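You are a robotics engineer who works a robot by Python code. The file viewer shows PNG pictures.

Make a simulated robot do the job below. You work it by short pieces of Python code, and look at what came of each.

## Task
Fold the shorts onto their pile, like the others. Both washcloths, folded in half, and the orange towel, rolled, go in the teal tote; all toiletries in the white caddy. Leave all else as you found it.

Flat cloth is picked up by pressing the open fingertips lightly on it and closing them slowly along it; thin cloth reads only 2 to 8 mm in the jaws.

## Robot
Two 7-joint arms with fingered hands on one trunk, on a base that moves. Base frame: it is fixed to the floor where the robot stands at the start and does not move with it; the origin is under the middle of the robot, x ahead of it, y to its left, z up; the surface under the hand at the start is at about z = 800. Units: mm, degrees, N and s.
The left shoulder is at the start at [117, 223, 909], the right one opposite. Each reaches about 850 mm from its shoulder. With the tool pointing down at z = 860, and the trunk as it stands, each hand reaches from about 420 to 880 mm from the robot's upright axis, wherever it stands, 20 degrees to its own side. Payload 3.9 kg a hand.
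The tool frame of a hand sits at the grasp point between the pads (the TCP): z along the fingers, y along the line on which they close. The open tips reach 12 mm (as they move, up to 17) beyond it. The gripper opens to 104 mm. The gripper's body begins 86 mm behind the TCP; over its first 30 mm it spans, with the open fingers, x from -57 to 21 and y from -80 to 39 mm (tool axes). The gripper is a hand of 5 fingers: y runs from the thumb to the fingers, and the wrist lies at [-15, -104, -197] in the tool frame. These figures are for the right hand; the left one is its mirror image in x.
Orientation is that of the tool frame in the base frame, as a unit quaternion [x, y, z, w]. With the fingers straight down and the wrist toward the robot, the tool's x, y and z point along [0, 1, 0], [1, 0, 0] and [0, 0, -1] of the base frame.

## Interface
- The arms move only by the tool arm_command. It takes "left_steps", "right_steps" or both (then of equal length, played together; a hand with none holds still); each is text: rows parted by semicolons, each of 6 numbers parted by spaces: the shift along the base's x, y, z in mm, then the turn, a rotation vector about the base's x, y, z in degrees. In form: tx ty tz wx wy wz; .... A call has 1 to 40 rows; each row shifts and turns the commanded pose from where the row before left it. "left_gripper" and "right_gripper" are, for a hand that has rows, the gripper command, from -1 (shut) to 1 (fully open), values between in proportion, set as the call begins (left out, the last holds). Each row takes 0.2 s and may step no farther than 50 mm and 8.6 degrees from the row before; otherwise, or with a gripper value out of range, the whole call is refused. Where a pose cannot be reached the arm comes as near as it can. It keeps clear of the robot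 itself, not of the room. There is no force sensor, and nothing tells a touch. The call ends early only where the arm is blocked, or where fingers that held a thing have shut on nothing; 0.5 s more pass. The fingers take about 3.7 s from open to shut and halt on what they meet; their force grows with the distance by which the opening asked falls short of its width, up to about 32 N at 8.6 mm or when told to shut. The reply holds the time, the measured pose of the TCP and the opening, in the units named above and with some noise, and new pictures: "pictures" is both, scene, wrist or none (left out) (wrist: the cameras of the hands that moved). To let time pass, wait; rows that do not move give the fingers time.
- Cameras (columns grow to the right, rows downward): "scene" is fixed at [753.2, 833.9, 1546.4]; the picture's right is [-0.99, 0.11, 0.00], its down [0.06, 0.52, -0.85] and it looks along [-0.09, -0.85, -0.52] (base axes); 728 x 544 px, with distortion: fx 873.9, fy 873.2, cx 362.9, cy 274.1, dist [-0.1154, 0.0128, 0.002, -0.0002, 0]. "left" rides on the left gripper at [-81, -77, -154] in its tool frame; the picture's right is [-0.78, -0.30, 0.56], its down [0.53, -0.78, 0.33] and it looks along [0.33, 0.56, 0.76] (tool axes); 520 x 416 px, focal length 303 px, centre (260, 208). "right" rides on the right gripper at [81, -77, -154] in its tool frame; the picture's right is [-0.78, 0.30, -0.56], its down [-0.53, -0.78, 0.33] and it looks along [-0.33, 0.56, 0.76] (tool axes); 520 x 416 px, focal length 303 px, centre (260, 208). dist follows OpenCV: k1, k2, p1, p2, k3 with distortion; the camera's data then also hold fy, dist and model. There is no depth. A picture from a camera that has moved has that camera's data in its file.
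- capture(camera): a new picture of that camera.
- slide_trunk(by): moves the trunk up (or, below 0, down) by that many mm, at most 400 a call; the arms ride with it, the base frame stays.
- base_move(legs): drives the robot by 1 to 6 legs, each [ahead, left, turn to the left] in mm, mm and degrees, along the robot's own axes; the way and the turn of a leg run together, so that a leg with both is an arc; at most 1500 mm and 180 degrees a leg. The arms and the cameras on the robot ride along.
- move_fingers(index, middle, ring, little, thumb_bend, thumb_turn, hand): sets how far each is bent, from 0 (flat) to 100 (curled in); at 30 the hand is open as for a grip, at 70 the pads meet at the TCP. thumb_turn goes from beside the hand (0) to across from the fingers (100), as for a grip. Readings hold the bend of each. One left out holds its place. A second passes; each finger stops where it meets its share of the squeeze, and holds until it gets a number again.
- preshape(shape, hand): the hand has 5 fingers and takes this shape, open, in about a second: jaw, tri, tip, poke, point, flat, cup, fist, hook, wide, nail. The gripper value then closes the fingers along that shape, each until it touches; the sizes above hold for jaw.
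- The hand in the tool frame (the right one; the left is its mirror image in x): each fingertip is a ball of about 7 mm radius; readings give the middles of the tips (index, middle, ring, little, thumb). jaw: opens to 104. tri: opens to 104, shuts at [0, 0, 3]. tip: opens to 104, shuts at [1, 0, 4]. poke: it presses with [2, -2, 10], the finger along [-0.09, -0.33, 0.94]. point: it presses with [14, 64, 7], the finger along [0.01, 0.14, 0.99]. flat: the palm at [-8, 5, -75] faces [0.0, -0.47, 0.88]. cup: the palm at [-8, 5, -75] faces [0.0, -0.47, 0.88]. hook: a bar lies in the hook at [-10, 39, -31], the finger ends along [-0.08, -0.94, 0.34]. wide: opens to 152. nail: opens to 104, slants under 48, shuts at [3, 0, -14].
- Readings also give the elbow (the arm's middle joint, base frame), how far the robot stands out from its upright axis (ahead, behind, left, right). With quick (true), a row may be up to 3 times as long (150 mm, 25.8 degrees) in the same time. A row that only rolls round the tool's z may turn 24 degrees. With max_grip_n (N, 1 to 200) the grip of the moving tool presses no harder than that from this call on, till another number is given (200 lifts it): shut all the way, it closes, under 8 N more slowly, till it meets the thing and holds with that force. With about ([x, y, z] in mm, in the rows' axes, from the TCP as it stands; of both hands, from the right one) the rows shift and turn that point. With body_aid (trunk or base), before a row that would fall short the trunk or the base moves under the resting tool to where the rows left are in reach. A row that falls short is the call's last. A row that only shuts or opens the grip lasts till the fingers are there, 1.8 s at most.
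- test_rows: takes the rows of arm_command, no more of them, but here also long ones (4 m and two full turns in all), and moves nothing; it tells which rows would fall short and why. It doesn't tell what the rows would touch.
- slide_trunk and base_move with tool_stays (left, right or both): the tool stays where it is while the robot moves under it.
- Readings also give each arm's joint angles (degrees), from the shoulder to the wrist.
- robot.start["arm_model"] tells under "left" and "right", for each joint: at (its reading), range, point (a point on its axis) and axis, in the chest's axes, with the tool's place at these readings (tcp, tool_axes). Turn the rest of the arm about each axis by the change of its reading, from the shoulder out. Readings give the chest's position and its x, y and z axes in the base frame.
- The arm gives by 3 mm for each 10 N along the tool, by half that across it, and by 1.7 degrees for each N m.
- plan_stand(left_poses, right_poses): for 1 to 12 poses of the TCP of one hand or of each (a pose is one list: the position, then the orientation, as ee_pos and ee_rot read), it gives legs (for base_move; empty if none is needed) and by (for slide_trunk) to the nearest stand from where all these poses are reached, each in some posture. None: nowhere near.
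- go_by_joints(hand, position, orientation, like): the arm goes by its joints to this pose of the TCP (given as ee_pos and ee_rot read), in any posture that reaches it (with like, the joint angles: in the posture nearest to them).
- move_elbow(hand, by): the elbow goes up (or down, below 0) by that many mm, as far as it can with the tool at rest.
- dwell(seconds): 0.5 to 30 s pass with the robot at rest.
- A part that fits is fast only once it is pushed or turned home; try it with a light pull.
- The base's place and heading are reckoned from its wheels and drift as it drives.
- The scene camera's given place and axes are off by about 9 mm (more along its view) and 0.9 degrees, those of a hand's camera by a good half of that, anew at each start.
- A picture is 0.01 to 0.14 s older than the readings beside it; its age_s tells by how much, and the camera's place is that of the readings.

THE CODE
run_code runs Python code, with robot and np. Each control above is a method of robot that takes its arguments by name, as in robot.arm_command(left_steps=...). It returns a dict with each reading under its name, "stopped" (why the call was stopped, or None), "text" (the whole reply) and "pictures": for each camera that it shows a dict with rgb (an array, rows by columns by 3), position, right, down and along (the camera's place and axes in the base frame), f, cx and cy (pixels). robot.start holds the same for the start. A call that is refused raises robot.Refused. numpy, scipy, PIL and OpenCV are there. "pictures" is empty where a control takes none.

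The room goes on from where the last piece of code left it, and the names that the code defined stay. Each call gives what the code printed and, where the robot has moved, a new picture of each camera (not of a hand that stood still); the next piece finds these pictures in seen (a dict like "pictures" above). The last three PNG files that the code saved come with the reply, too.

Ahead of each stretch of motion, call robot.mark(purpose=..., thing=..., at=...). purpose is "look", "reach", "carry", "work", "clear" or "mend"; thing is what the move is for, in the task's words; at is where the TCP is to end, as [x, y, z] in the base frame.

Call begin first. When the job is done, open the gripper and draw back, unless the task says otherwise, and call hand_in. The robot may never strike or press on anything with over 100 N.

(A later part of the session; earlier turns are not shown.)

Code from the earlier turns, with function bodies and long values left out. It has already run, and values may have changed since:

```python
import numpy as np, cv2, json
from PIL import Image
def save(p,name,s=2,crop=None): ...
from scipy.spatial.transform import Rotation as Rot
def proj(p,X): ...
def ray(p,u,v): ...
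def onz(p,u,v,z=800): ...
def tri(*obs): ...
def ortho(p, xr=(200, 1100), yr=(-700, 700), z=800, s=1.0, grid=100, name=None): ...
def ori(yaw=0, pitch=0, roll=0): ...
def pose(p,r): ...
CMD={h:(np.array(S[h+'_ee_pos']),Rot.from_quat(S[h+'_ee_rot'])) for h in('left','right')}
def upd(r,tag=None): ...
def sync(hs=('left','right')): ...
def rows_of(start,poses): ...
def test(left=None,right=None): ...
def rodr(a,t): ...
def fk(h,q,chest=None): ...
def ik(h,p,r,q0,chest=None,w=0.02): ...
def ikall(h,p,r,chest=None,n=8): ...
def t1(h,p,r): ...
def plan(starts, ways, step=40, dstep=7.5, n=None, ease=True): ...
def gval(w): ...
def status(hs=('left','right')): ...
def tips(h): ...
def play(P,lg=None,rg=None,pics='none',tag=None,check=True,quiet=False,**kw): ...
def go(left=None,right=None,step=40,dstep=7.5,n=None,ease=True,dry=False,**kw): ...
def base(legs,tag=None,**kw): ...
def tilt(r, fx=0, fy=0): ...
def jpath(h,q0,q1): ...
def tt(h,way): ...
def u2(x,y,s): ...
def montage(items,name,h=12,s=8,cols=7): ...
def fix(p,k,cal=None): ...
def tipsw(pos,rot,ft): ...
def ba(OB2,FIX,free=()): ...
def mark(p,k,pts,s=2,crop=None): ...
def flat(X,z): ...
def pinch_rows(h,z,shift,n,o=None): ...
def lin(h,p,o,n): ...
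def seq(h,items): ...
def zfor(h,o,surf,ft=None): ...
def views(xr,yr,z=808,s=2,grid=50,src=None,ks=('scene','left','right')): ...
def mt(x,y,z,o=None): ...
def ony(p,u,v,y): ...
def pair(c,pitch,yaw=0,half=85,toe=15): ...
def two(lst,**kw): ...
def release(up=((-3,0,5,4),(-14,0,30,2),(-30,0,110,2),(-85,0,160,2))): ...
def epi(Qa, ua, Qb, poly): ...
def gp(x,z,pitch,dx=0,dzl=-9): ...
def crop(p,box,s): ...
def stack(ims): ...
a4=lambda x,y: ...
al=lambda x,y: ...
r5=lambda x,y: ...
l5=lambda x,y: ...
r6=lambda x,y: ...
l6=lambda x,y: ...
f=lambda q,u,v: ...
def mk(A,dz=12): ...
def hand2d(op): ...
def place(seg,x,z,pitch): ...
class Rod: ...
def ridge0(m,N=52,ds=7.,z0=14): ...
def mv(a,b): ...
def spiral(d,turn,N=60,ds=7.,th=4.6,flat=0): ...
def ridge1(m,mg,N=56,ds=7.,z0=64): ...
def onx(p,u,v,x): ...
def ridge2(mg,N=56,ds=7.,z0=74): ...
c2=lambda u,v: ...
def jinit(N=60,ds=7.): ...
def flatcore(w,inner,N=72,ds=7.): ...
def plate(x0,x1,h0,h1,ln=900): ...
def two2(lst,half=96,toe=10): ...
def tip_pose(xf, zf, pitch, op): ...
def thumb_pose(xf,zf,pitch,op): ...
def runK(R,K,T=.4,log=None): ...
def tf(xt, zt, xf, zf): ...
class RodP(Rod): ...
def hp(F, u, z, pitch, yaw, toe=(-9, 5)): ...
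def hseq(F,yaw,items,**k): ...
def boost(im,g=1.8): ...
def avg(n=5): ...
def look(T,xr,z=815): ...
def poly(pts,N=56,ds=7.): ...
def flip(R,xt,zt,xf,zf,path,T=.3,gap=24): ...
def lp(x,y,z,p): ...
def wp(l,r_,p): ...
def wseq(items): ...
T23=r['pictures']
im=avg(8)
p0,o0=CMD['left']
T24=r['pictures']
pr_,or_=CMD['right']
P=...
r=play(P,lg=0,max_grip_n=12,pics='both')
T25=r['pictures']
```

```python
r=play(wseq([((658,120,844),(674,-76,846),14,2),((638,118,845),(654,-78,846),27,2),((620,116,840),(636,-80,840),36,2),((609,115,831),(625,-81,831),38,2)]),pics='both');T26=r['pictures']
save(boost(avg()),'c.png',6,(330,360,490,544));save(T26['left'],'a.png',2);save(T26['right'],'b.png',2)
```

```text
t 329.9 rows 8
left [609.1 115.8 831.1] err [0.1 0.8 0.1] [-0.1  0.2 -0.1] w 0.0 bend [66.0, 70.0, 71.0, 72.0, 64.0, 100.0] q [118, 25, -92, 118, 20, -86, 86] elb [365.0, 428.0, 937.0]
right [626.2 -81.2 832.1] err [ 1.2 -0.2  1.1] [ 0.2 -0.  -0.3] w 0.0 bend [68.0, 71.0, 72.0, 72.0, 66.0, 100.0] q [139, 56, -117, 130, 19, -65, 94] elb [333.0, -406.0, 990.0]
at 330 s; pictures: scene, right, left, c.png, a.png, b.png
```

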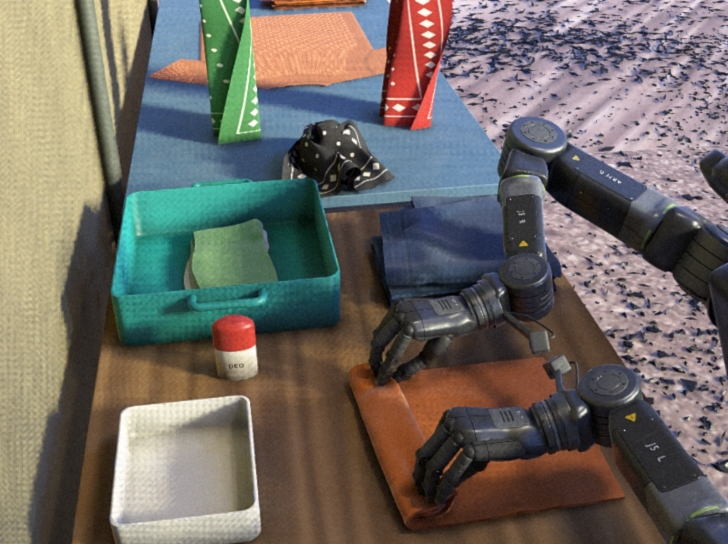

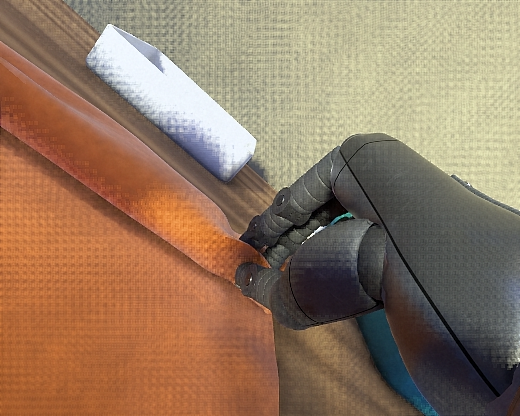

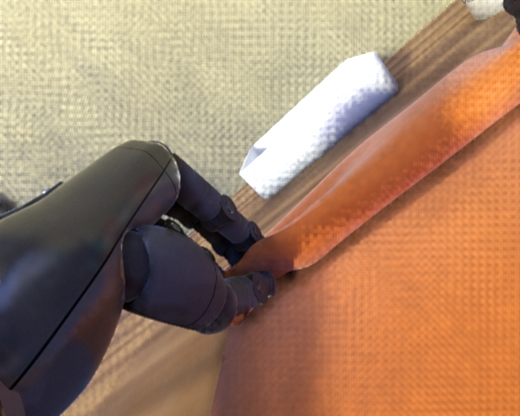

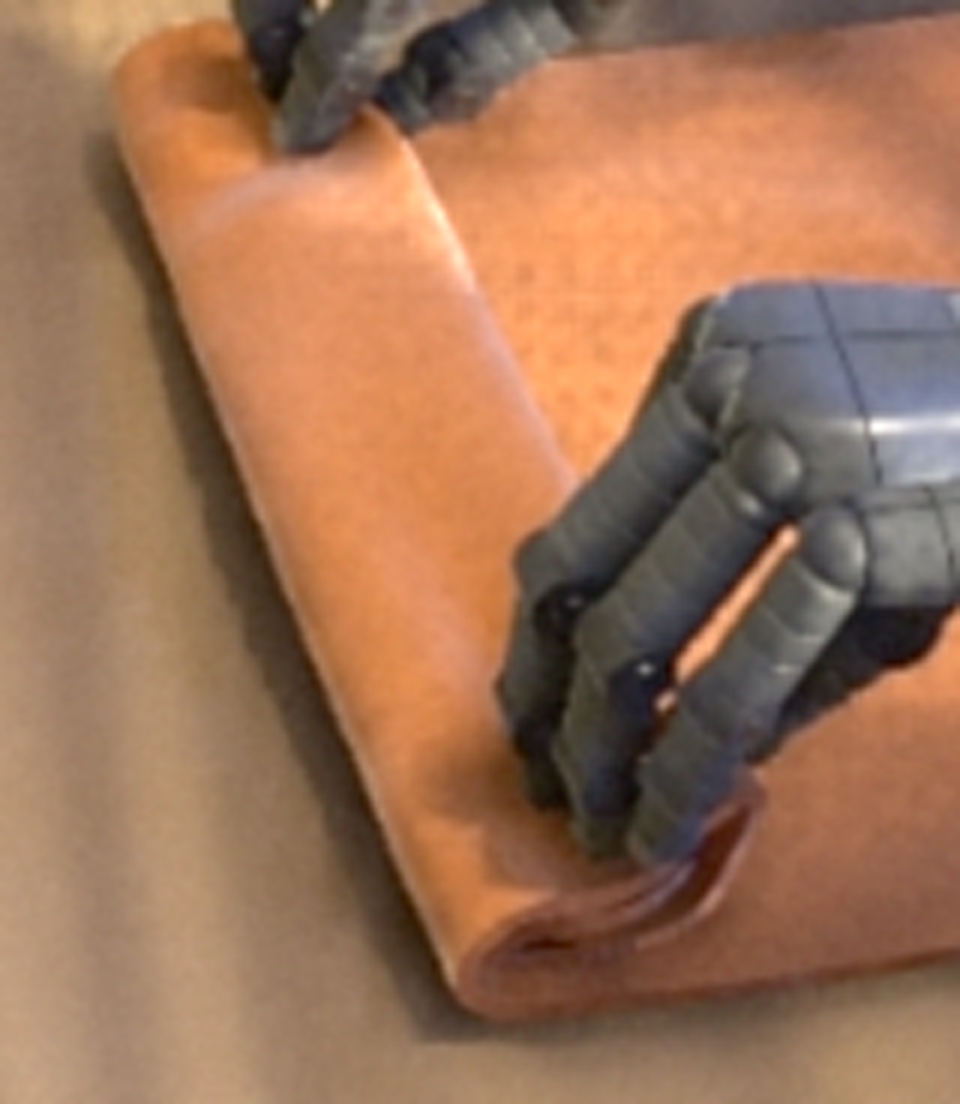

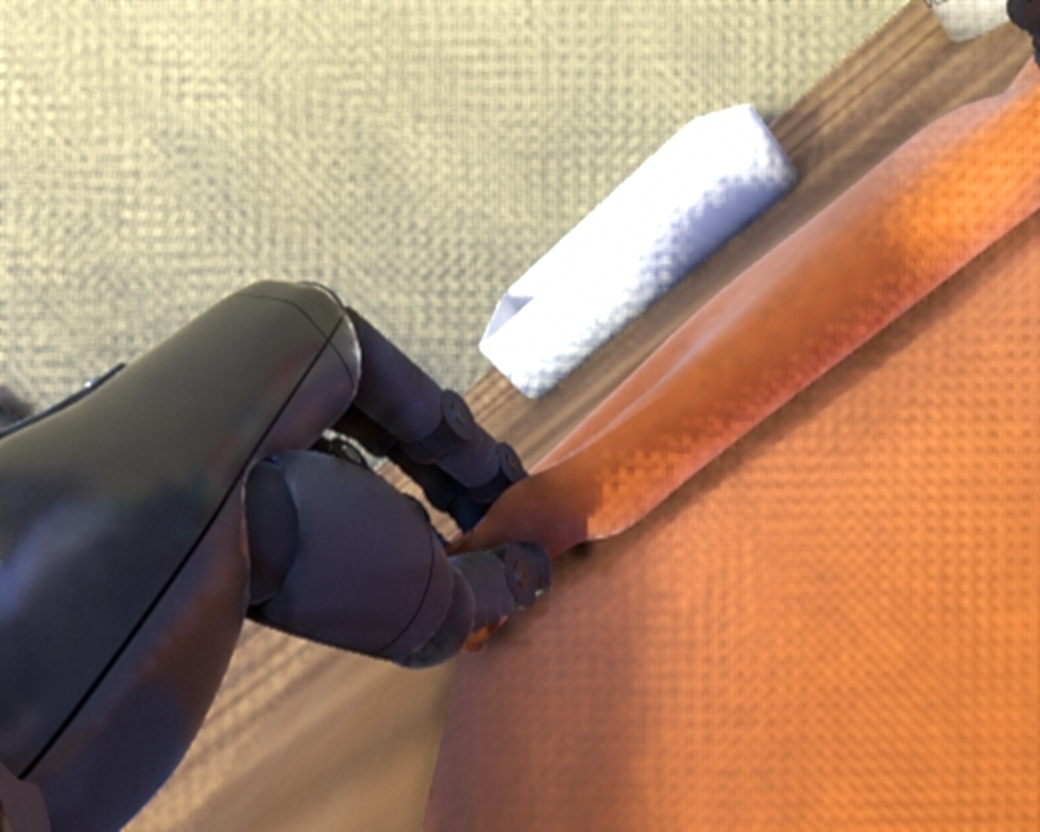

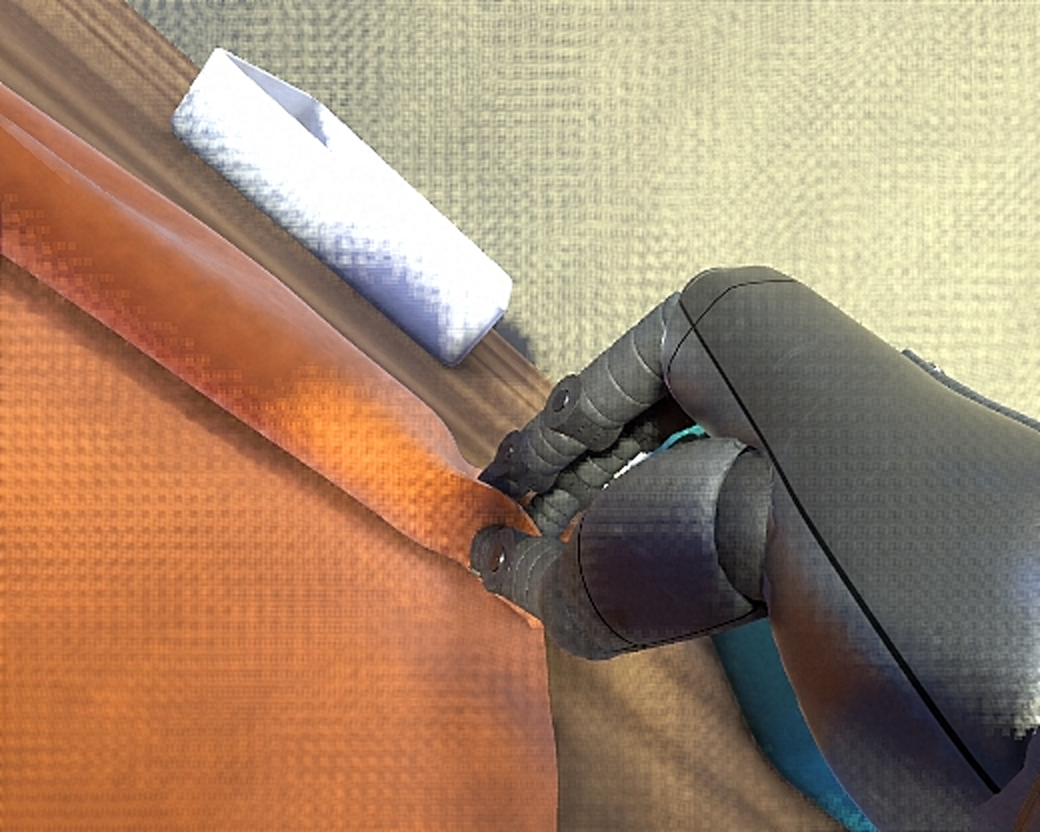

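```python
r=play(wseq([((601,114,829),(617,-82,829),34,2)]))
r=play(wseq([((592,113,832),(608,-83,832),22,3),((574,111,833),(590,-85,833),18,2),((566,111,852),(582,-85,852),10,2)]),lg=22,rg=22)
robot.mark(purpose='reach',thing='orange towel',at=[640,15,820])
r=play(wseq([((590,113,874),(606,-83,874),-2,2),((622,116,874),(638,-80,874),-14,2)]),lg=42,rg=42,pics='both');T27=r['pictures']
look(T27,(540,700),z=818);save(boost(avg()),'c.png',6,(340,360,500,544))
```

```text
t 330.7 rows 2
left [601.5 114.5 829.9] err [0.5 0.5 0.9] [-0.1  0.1  0.1] w 0.0 bend [67.0, 70.0, 71.0, 72.0, 64.0, 100.0] q [118, 25, -90, 118, 25, -86, 85] elb [365.0, 428.0, 940.0]
right [618.1 -81.9 830.5] err [1.1 0.1 1.5] [ 0.3 -0.4  0.2] w 0.0 bend [68.0, 71.0, 72.0, 72.0, 66.0, 100.0] q [141, 56, -116, 130, 26, -64, 91] elb [329.0, -408.0, 995.0]
t 332.7 rows 7
left [565.8 111.5 852.5] err [-0.2  0.5  0.5] [ 0.2  0.2 -0.1] w 24.0 bend [62.0, 61.0, 62.0, 62.0, 61.0, 100.0] q [123, 23, -79, 109, 59, -90, 74] elb [365.0, 420.0, 971.0]
right [583.1 -84.9 852.3] err [1.1 0.1 0.3] [-0.1 -0.1  0.2] w 22.0 bend [61.0, 62.0, 62.0, 62.0, 62.0, 100.0] q [151, 53, -112, 120, 71, -66, 68] elb [320.0, -397.0, 1034.0]
t 334.1 rows 4
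left [622.  116.8 874.4] err [0.  0.8 0.4] [ 0.2  0.3 -0. ] w 42.4 bend [54.0, 54.0, 54.0, 54.0, 53.0, 100.0] q [125, 12, -76, 69, 80, -94, 48] elb [384.0, 359.0, 987.0]
right [638.6 -79.5 874.3] err [0.6 0.5 0.3] [-0.1  0.2  0. ] w 40.0 bend [54.0, 54.0, 54.0, 54.0, 55.0, 100.0] q [145, 37, -107, 82, 102, -78, 39] elb [375.0, -323.0, 1050.0]
at 334 s; pictures: scene, right, left, a.png, c.png
```

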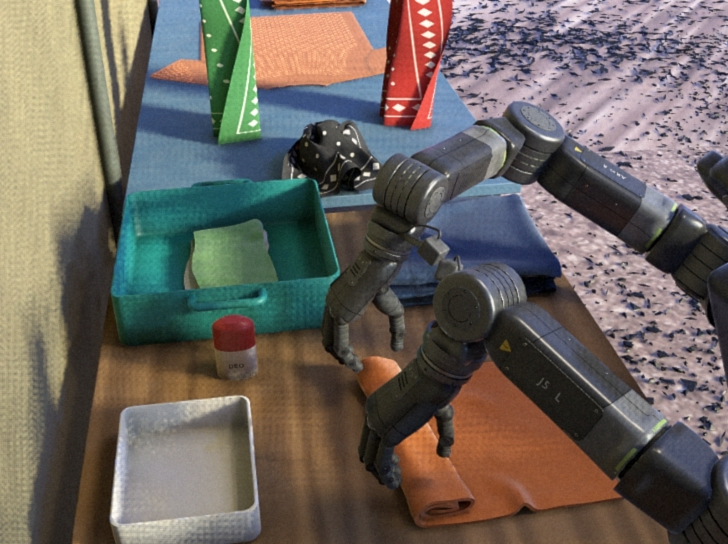

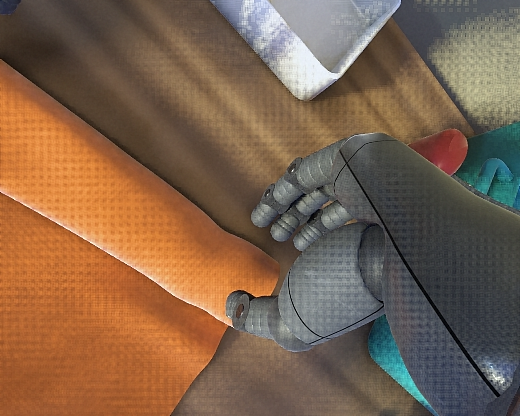

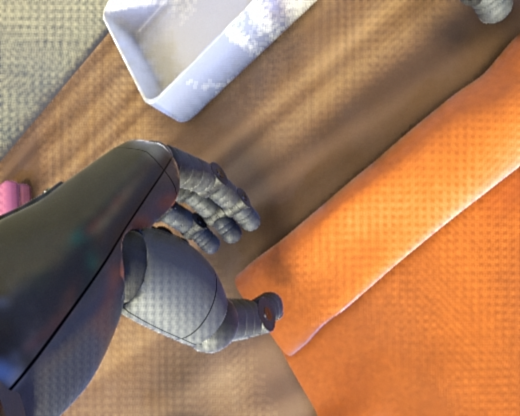

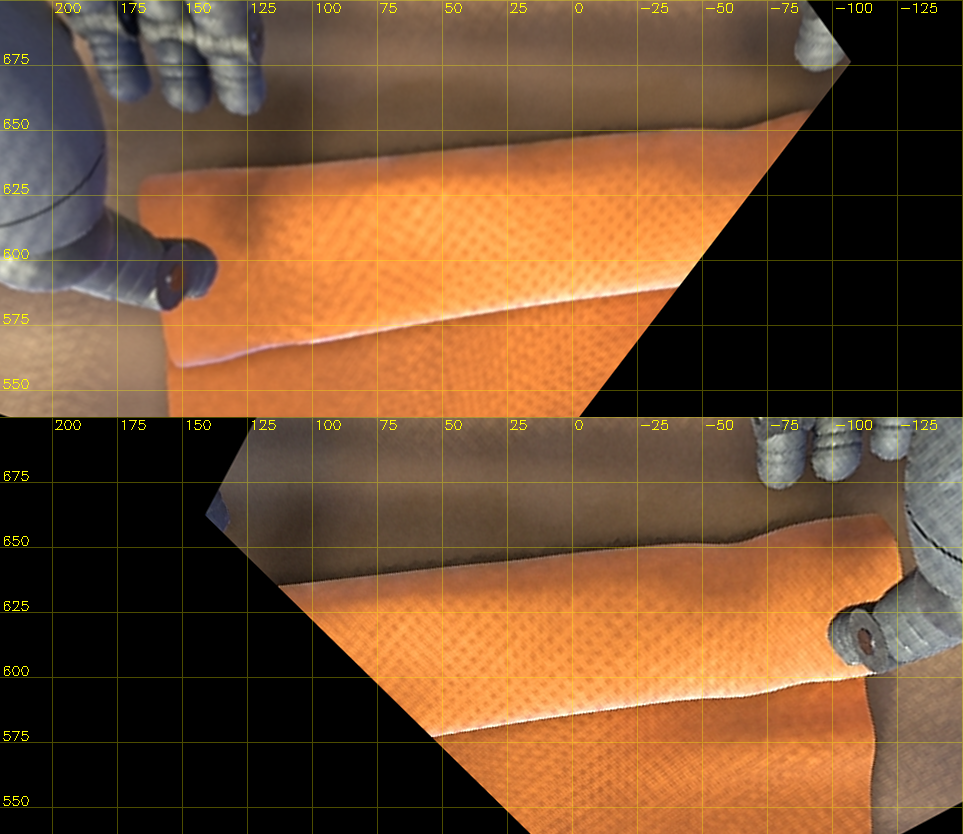

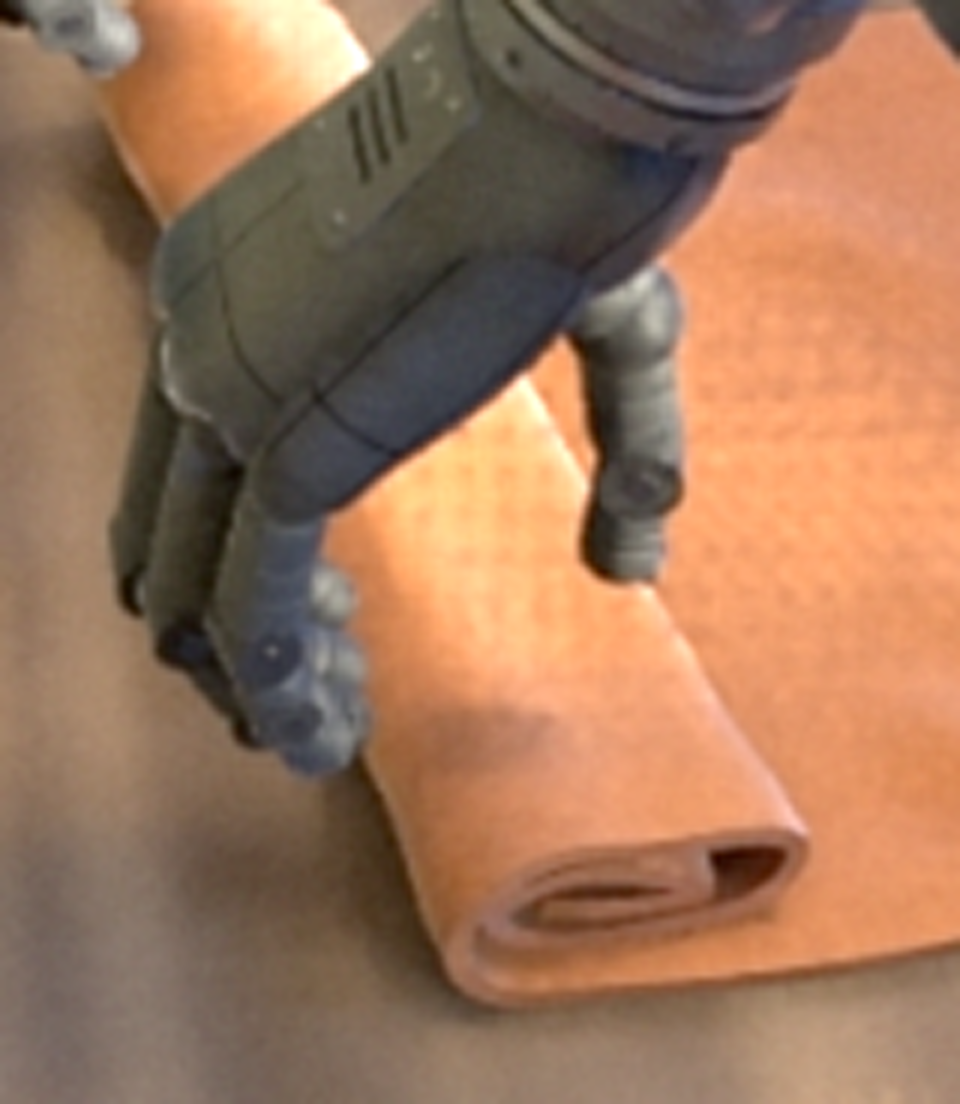

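```python
import inspect
T={k:robot.capture(camera=k)['pictures'][k] for k in ('left','right','scene')}
look(T,(480,720),818)
save(T['scene'],'b.png',2)
Image.fromarray(np.hstack([T['left']['rgb'],T['right']['rgb']])).save('c.png')
status()
```

```text
left [622.  116.8 874.4] err [0.  0.8 0.4] [ 0.2  0.3 -0. ] w 42.4 bend [54.0, 54.0, 54.0, 54.0, 53.0, 100.0] q [125, 12, -76, 69, 80, -94, 48] elb [384.0, 359.0, 987.0]
right [638.6 -79.5 874.3] err [0.6 0.5 0.3] [-0.1  0.2  0. ] w 40.0 bend [54.0, 54.0, 54.0, 54.0, 55.0, 100.0] q [145, 37, -107, 82, 102, -78, 39] elb [375.0, -323.0, 1050.0]
at 334 s; pictures: a.png, b.png, c.png
```

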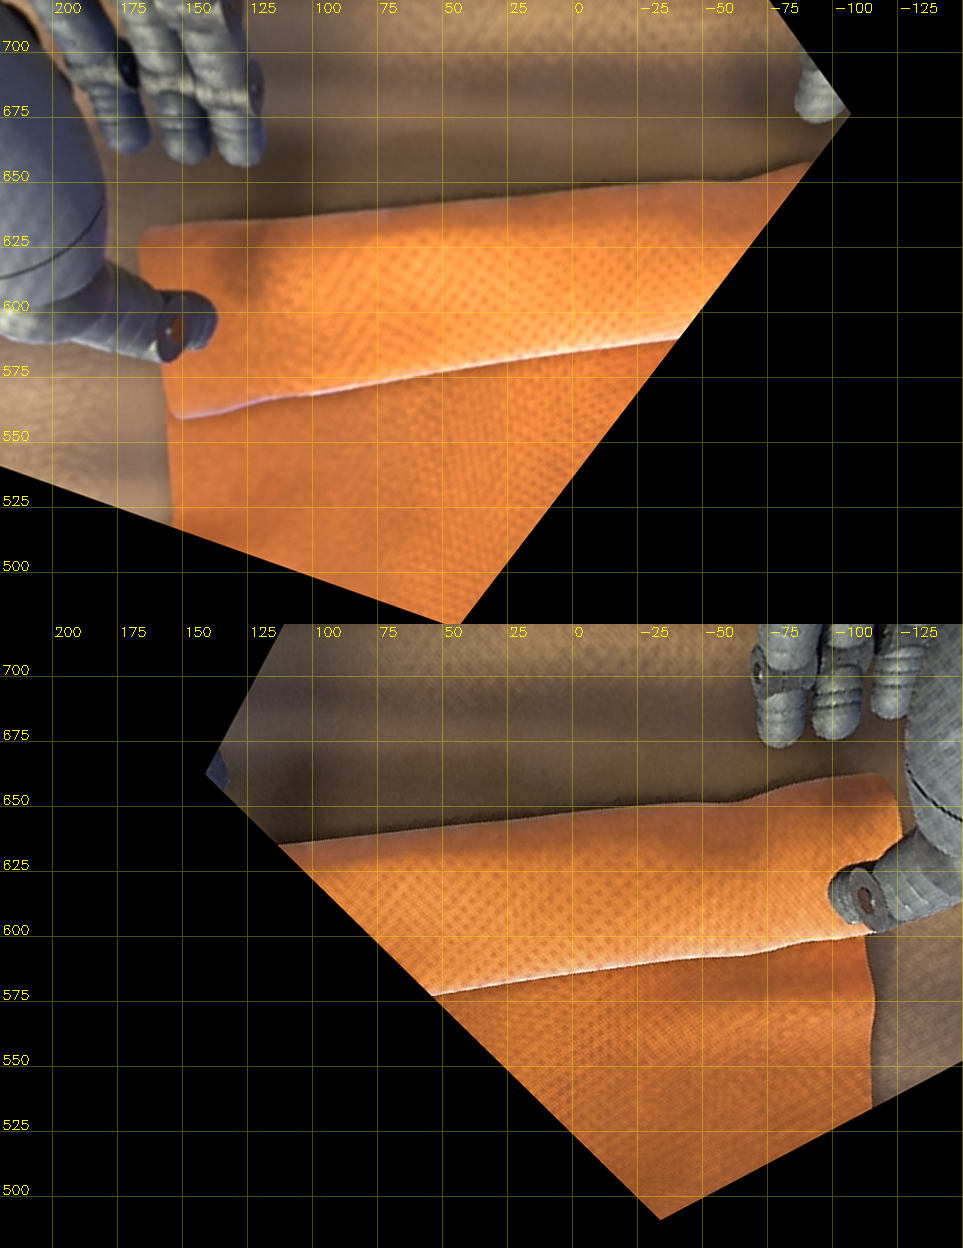

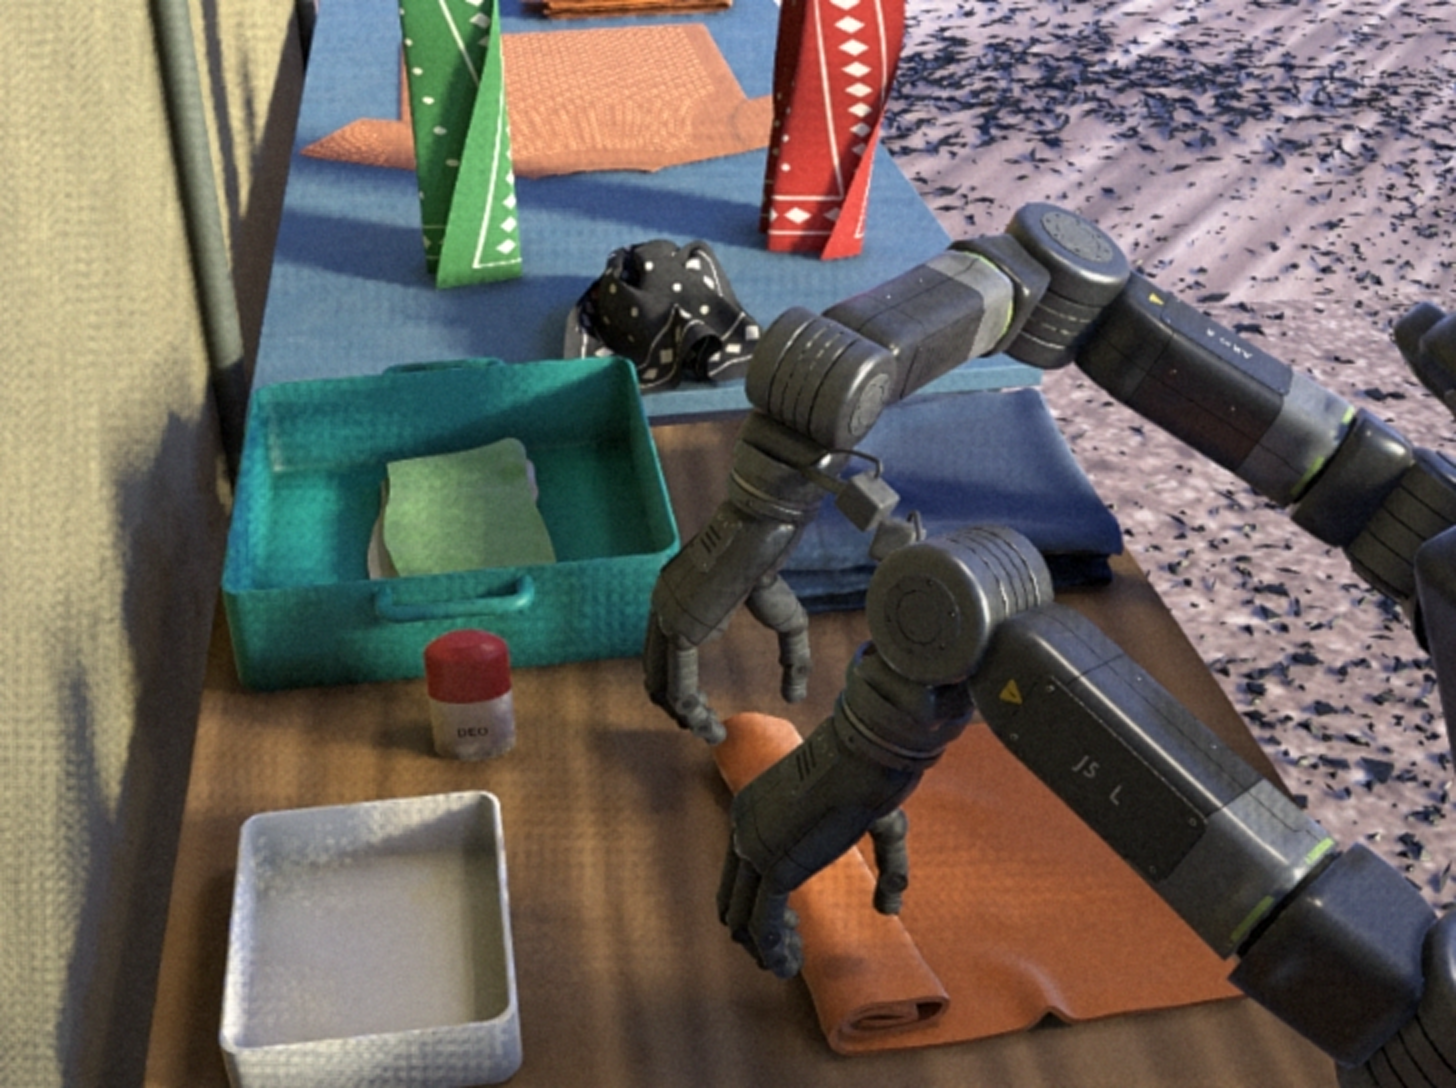

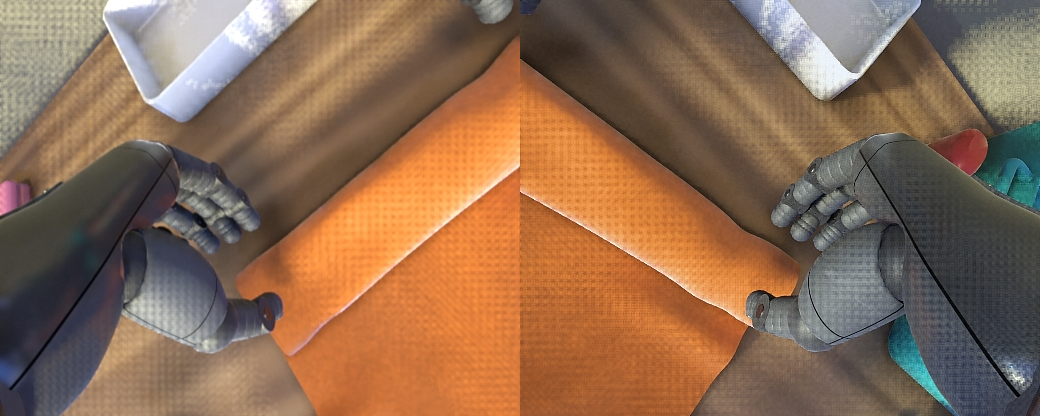

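```python
im=avg(8)
save(boost(im),'c.png',8,(390,460,560,544))
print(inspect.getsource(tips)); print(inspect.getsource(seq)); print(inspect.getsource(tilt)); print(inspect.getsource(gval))
print(tips('left')); print(tips('right'))
Sx=fix(T['scene'],'S')
for uv in [(414,520),(474,500),(420,527),(468,517),(430,502),(460,497)]:
    print(uv,ony(Sx,uv,175).round(1))
```

```text
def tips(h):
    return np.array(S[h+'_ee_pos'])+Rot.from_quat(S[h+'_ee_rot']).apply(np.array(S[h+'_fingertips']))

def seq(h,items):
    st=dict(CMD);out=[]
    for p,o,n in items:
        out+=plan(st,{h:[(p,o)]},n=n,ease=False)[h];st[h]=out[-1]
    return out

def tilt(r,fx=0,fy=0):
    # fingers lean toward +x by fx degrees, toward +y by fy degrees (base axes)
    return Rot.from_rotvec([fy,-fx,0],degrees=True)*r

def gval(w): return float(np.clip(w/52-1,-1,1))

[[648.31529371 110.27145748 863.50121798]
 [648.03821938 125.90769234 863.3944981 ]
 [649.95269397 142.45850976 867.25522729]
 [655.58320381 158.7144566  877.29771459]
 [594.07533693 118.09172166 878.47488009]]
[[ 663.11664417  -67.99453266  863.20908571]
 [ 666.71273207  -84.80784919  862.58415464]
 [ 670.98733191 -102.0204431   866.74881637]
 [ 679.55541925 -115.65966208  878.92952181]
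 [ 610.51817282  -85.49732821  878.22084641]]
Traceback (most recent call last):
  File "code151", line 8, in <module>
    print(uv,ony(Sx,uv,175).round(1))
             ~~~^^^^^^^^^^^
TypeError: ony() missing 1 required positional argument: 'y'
at 334 s; pictures: c.png
```

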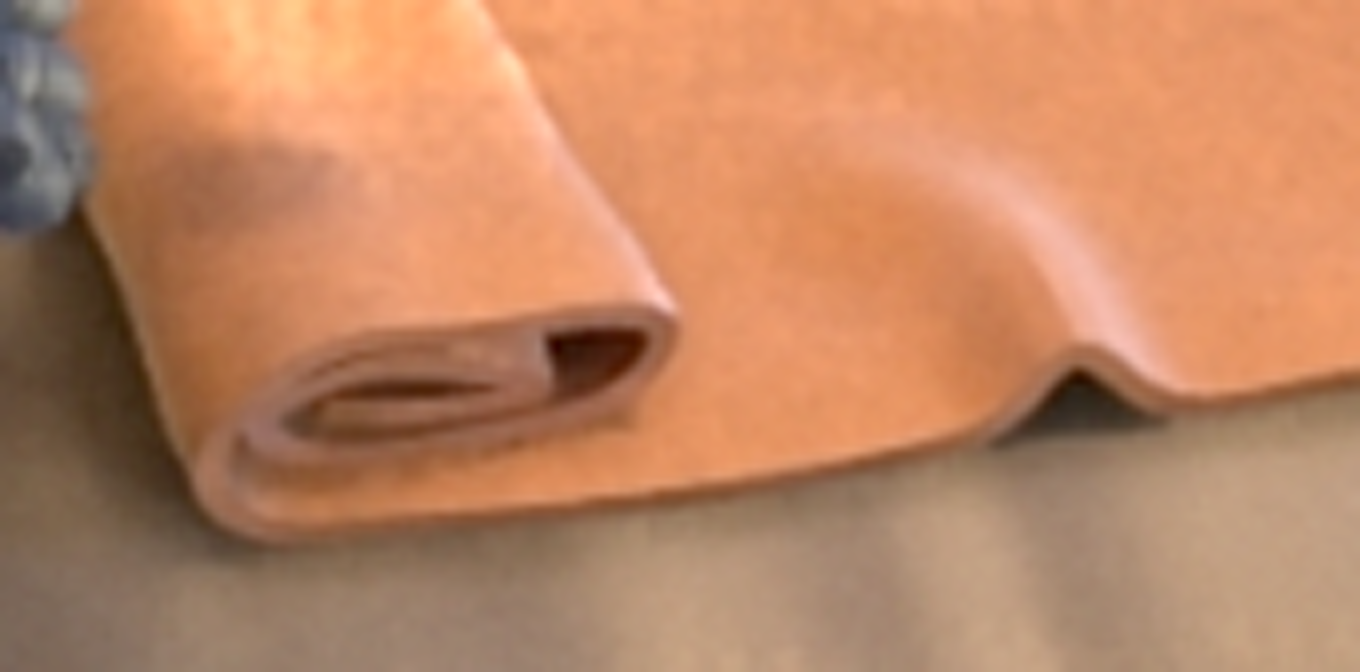

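```python
F=[(636,116),(655,-80)];yaw=6
robot.mark(purpose='reach',thing='orange towel',at=[623,115,820])
P=hseq(F,yaw,[(-12,842,-20,2),(-13,825,-22,2),(-13,820,-22,2)])
r=play(P,lg=42,rg=42,pics='wrist');T1=r['pictures']
print(tips('left').round(),tips('right').round())
robot.mark(purpose='work',thing='orange towel',at=[675,120,840])
P=hseq(F,yaw,[(-14,819,-22,3),(-15,820,-20,3),(-15,822,-16,3)])
r=play(P,lg=0,rg=0,max_grip_n=12,pics='both');T=r['pictures']
look(T,(520,700),818);save(boost(avg()),'c.png',8,(390,460,560,544))
Image.fromarray(np.vstack([np.hstack([t['left']['rgb'],t['right']['rgb']]) for t in (T1,T)])).save('b.png')
```

```text
t 335.8 rows 6
left [623.7 115.6 821.3] err [0.6 1.  1.3] [-0.  -0.1 -0.1] w 42.4 bend [54.0, 54.0, 54.0, 54.0, 53.0, 100.0] q [120, 10, -76, 64, 81, -94, 45] elb [392.0, 350.0, 955.9]
right [643.7 -81.2 821.3] err [1.6 0.2 1.3] [ 0.1 -0.1  0.1] w 41.6 bend [54.0, 54.0, 54.0, 54.0, 54.0, 100.0] q [139, 35, -109, 77, 104, -78, 35] elb [394.0, -309.0, 1028.0]
[[648. 109. 807.]
 [648. 124. 807.]
 [650. 141. 810.]
 [657. 158. 819.]
 [597. 117. 829.]] [[ 666.  -70.  807.]
 [ 670.  -87.  806.]
 [ 675. -104.  810.]
 [ 685. -117.  821.]
 [ 615.  -87.  829.]]
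t 340.4 rows 9
left [621.7 115.6 823.7] err [0.6 1.2 1.7] [0.2 0.1 0.2] w 0.0 bend [70.0, 70.0, 72.0, 72.0, 66.0, 100.0] q [120, 13, -77, 72, 78, -91, 50] elb [387.0, 366.0, 959.0]
right [641.1 -81.1 823.1] err [1.  0.5 1.1] [-0.   0.3 -0. ] w 0.0 bend [68.0, 70.0, 71.0, 72.0, 65.0, 100.0] q [140, 38, -109, 84, 100, -74, 40] elb [384.0, -325.0, 1030.0]
at 340 s; pictures: scene, right, left, a.png, c.png, b.png
```

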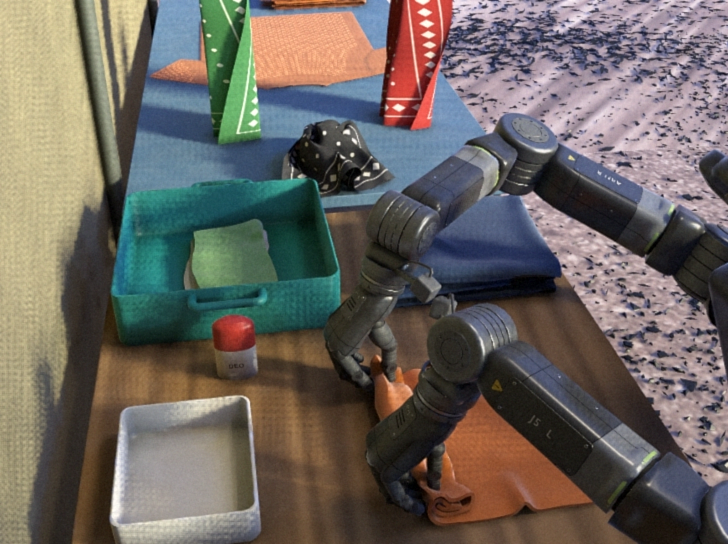

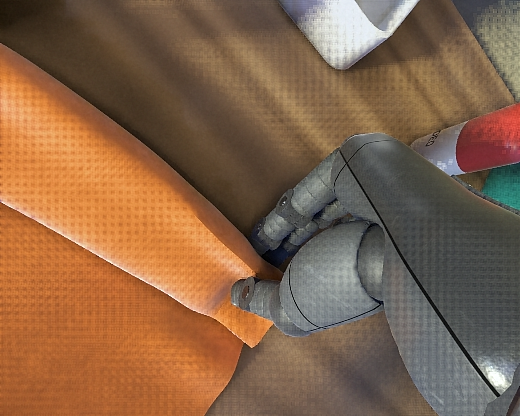

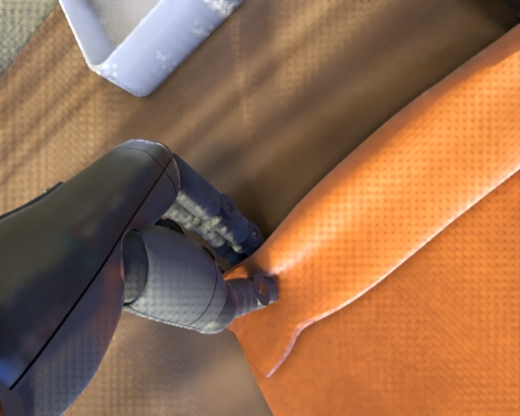

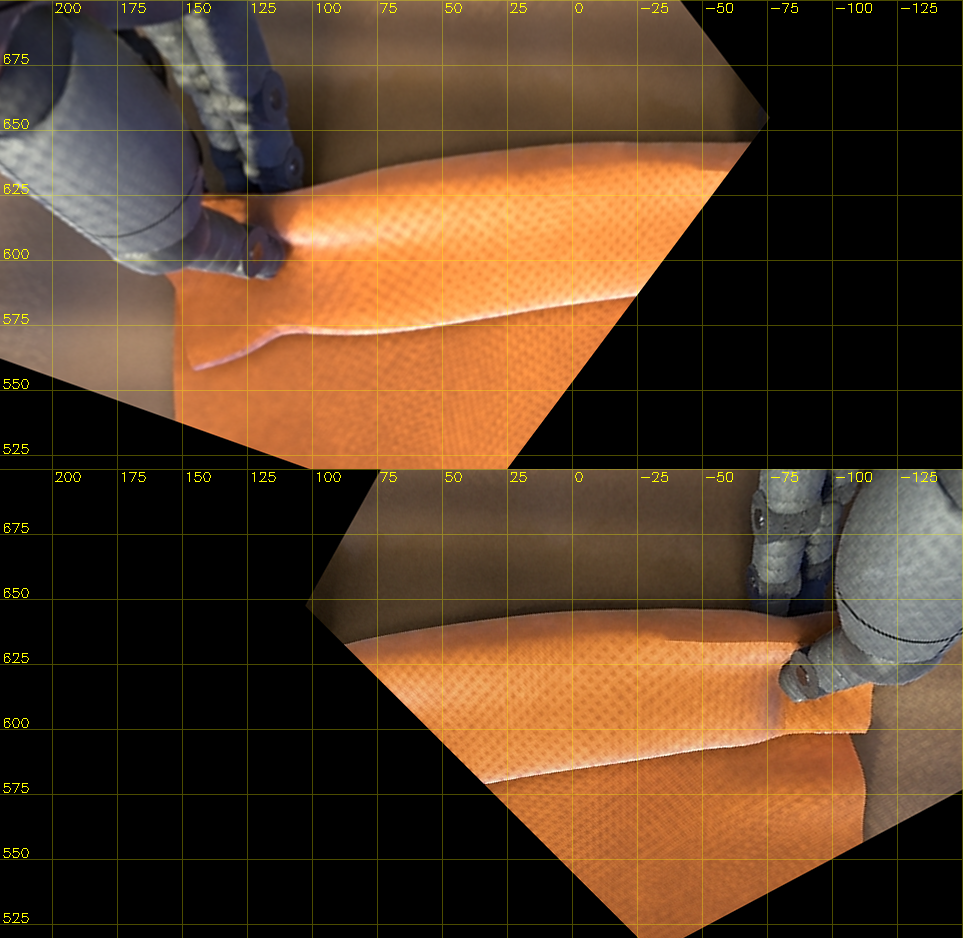

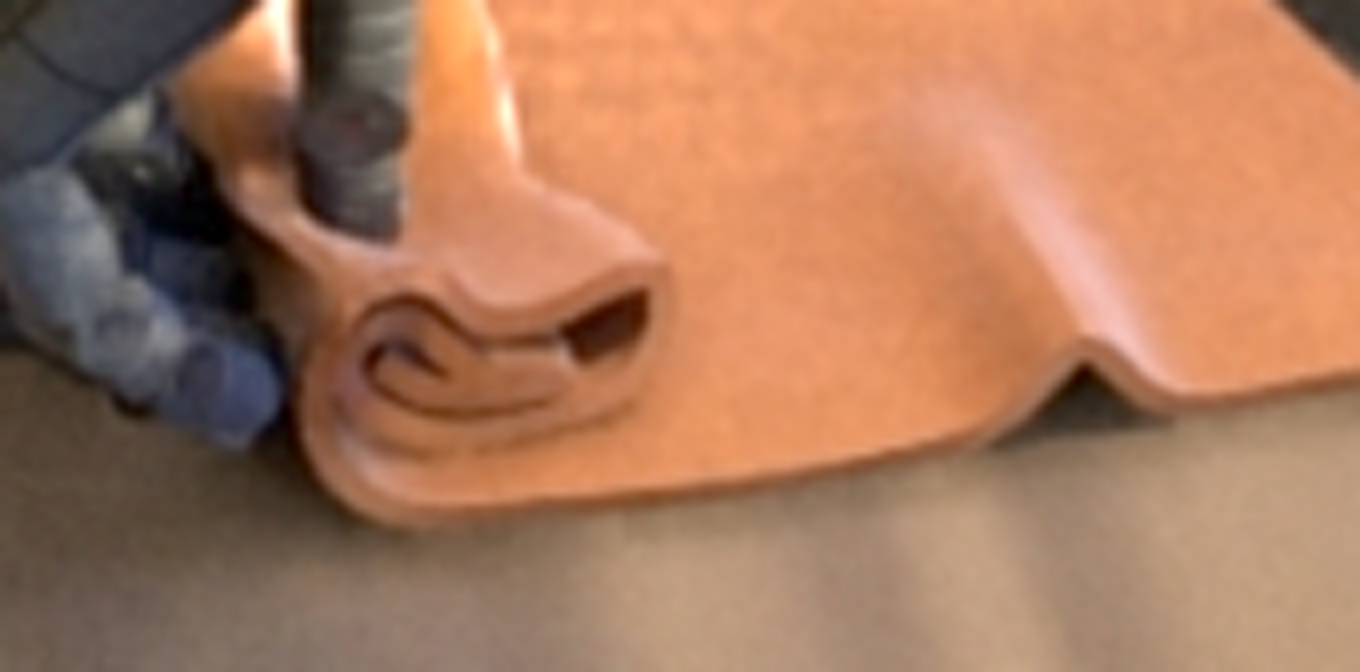

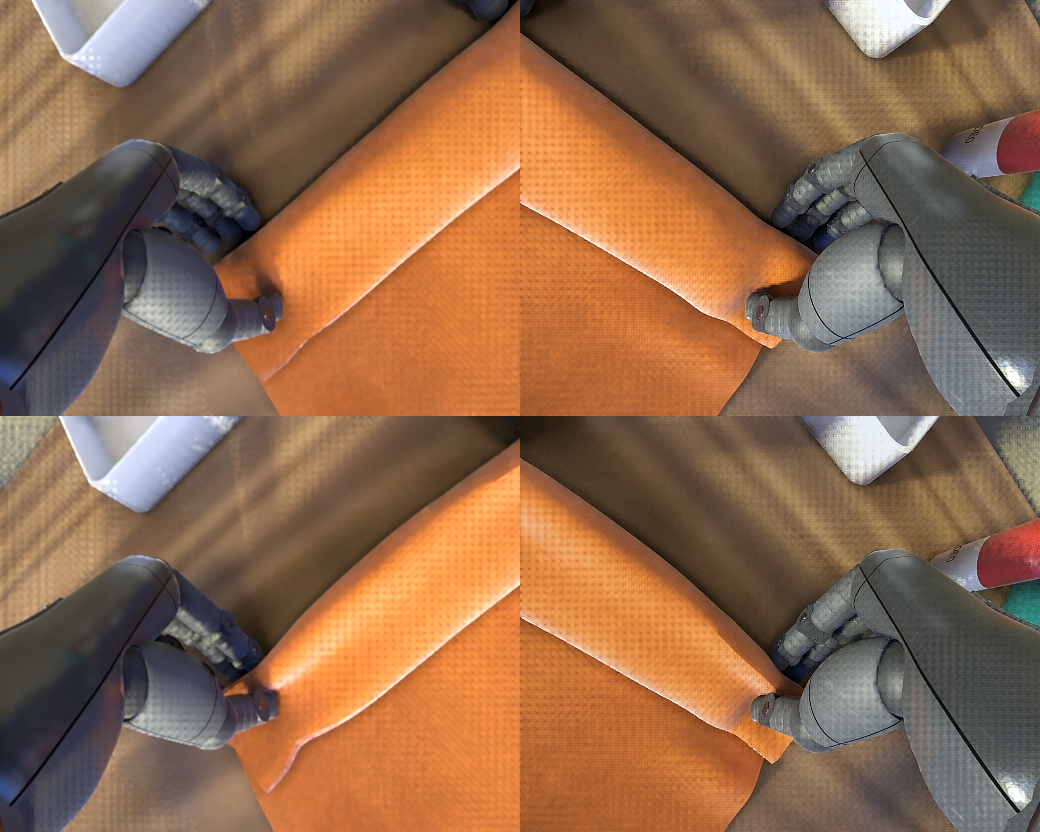

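```python
P=hseq(F,yaw,[(-8,825,-14,1),(12,828,-11,2),(34,831,-7,2),(43,835,-4,2),(40,841,0,2)])
r=play(P,pics='both');T=r['pictures']
look(T,(540,740),825);save(boost(avg()),'c.png',6,(340,440,560,544))
```

```text
t 342.7 rows 9
left [676.2 120.8 841.2] err [0.4 0.6 0.2] [ 0.   0.2 -0.1] w 0.0 bend [70.0, 69.0, 72.0, 72.0, 65.0, 100.0] q [121, 14, -79, 74, 66, -81, 50] elb [386.0, 370.0, 962.0]
right [696.4 -75.2 841.2] err [1.6 0.6 0.2] [0.3 0.2 0.2] w 0.0 bend [67.0, 70.0, 71.0, 72.0, 63.0, 100.0] q [141, 38, -110, 85, 87, -62, 44] elb [382.0, -328.0, 1031.0]
at 343 s; pictures: scene, right, left, a.png, c.png
```

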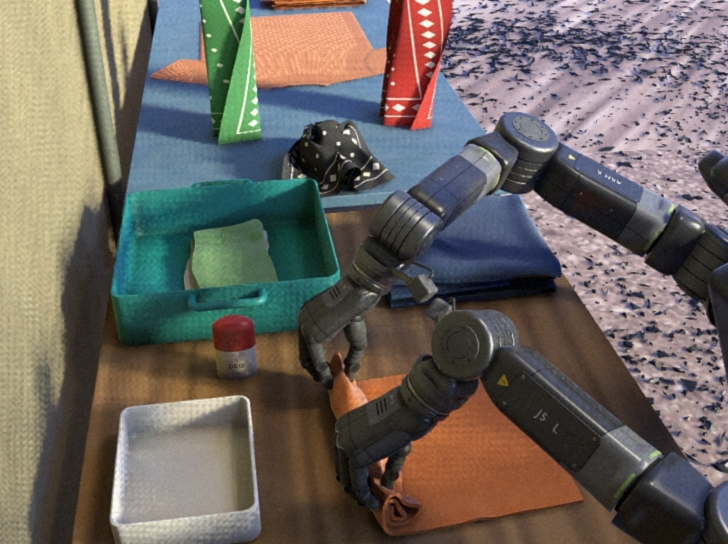

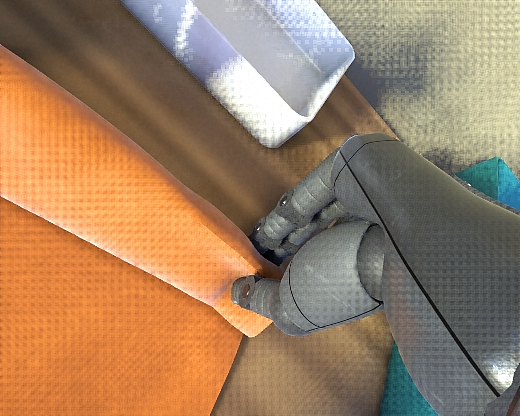

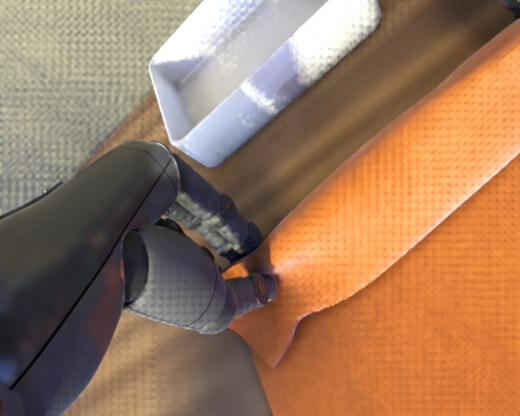

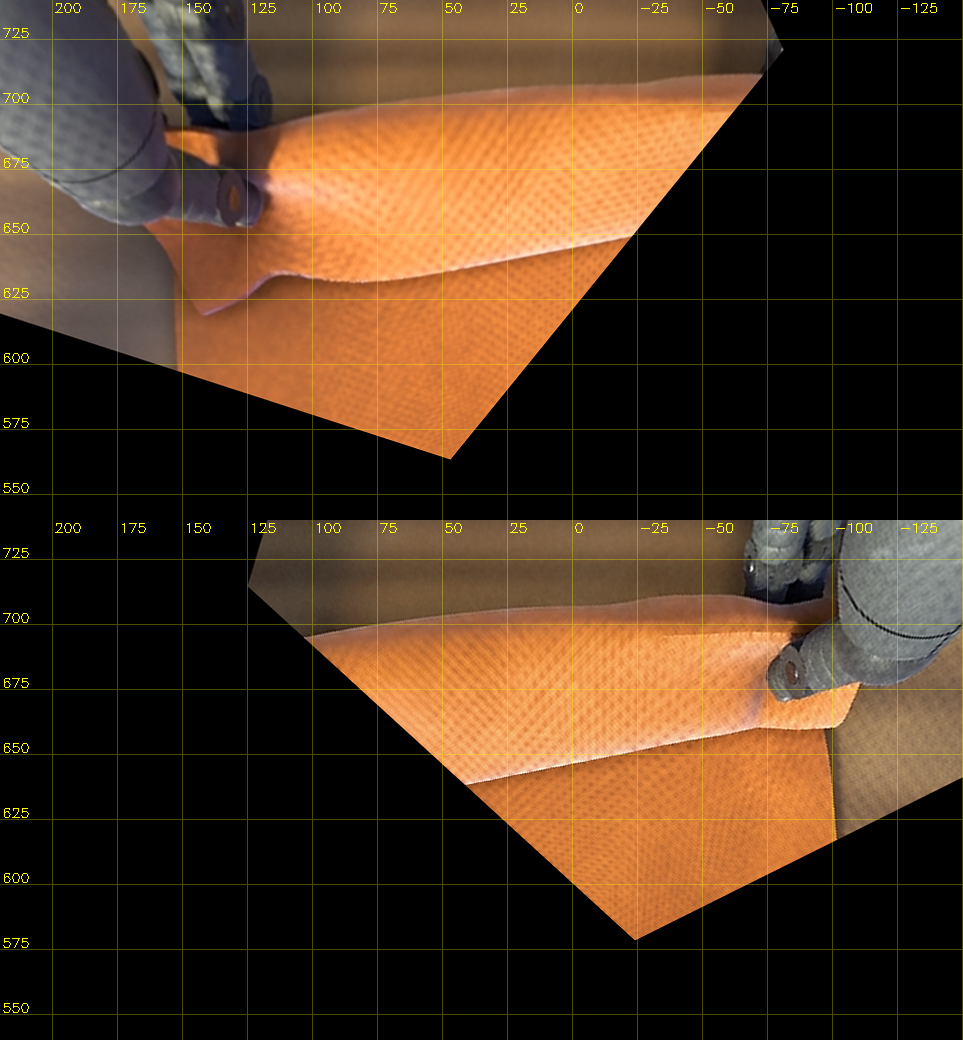

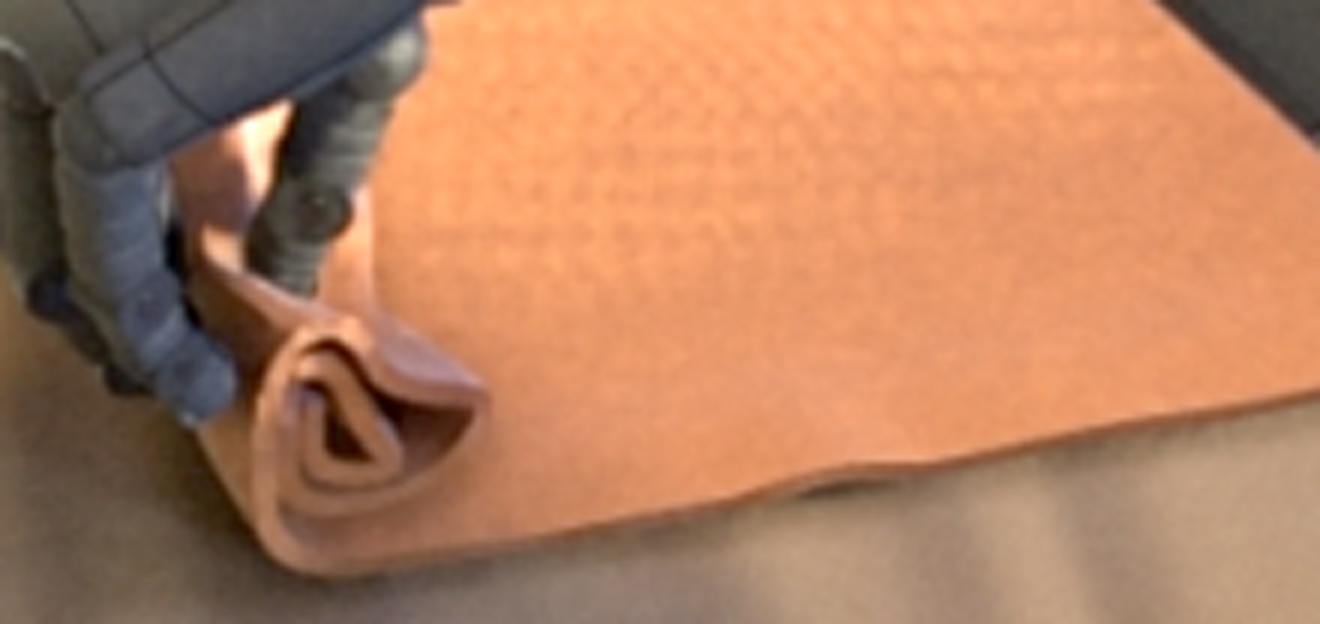

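```python
x0=40
P=hseq(F,yaw,[(x0-14,847,14,2),(x0-36,850,27,2),(x0-56,846,36,2),(x0-70,838,38,1),(x0-80,834,34,1)])
r=play(P,pics='both');T=r['pictures']
look(T,(500,700),820);save(boost(avg()),'c.png',6,(340,440,560,544))
```

```text
t 344.8 rows 8
left [597.  112.4 834.7] err [0.8 0.6 0.7] [ 0.2 -0.3 -0.3] w 0.0 bend [68.0, 68.0, 72.0, 72.0, 65.0, 100.0] q [118, 24, -90, 118, 25, -88, 84] elb [366.0, 426.0, 941.0]
right [616.4 -83.5 834.8] err [1.2 0.7 0.8] [ 0.2 -0.2  0. ] w 0.0 bend [67.0, 69.0, 71.0, 72.0, 64.0, 100.0] q [141, 57, -115, 130, 27, -64, 90] elb [326.0, -411.0, 992.0]
at 345 s; pictures: scene, right, left, a.png, c.png
```

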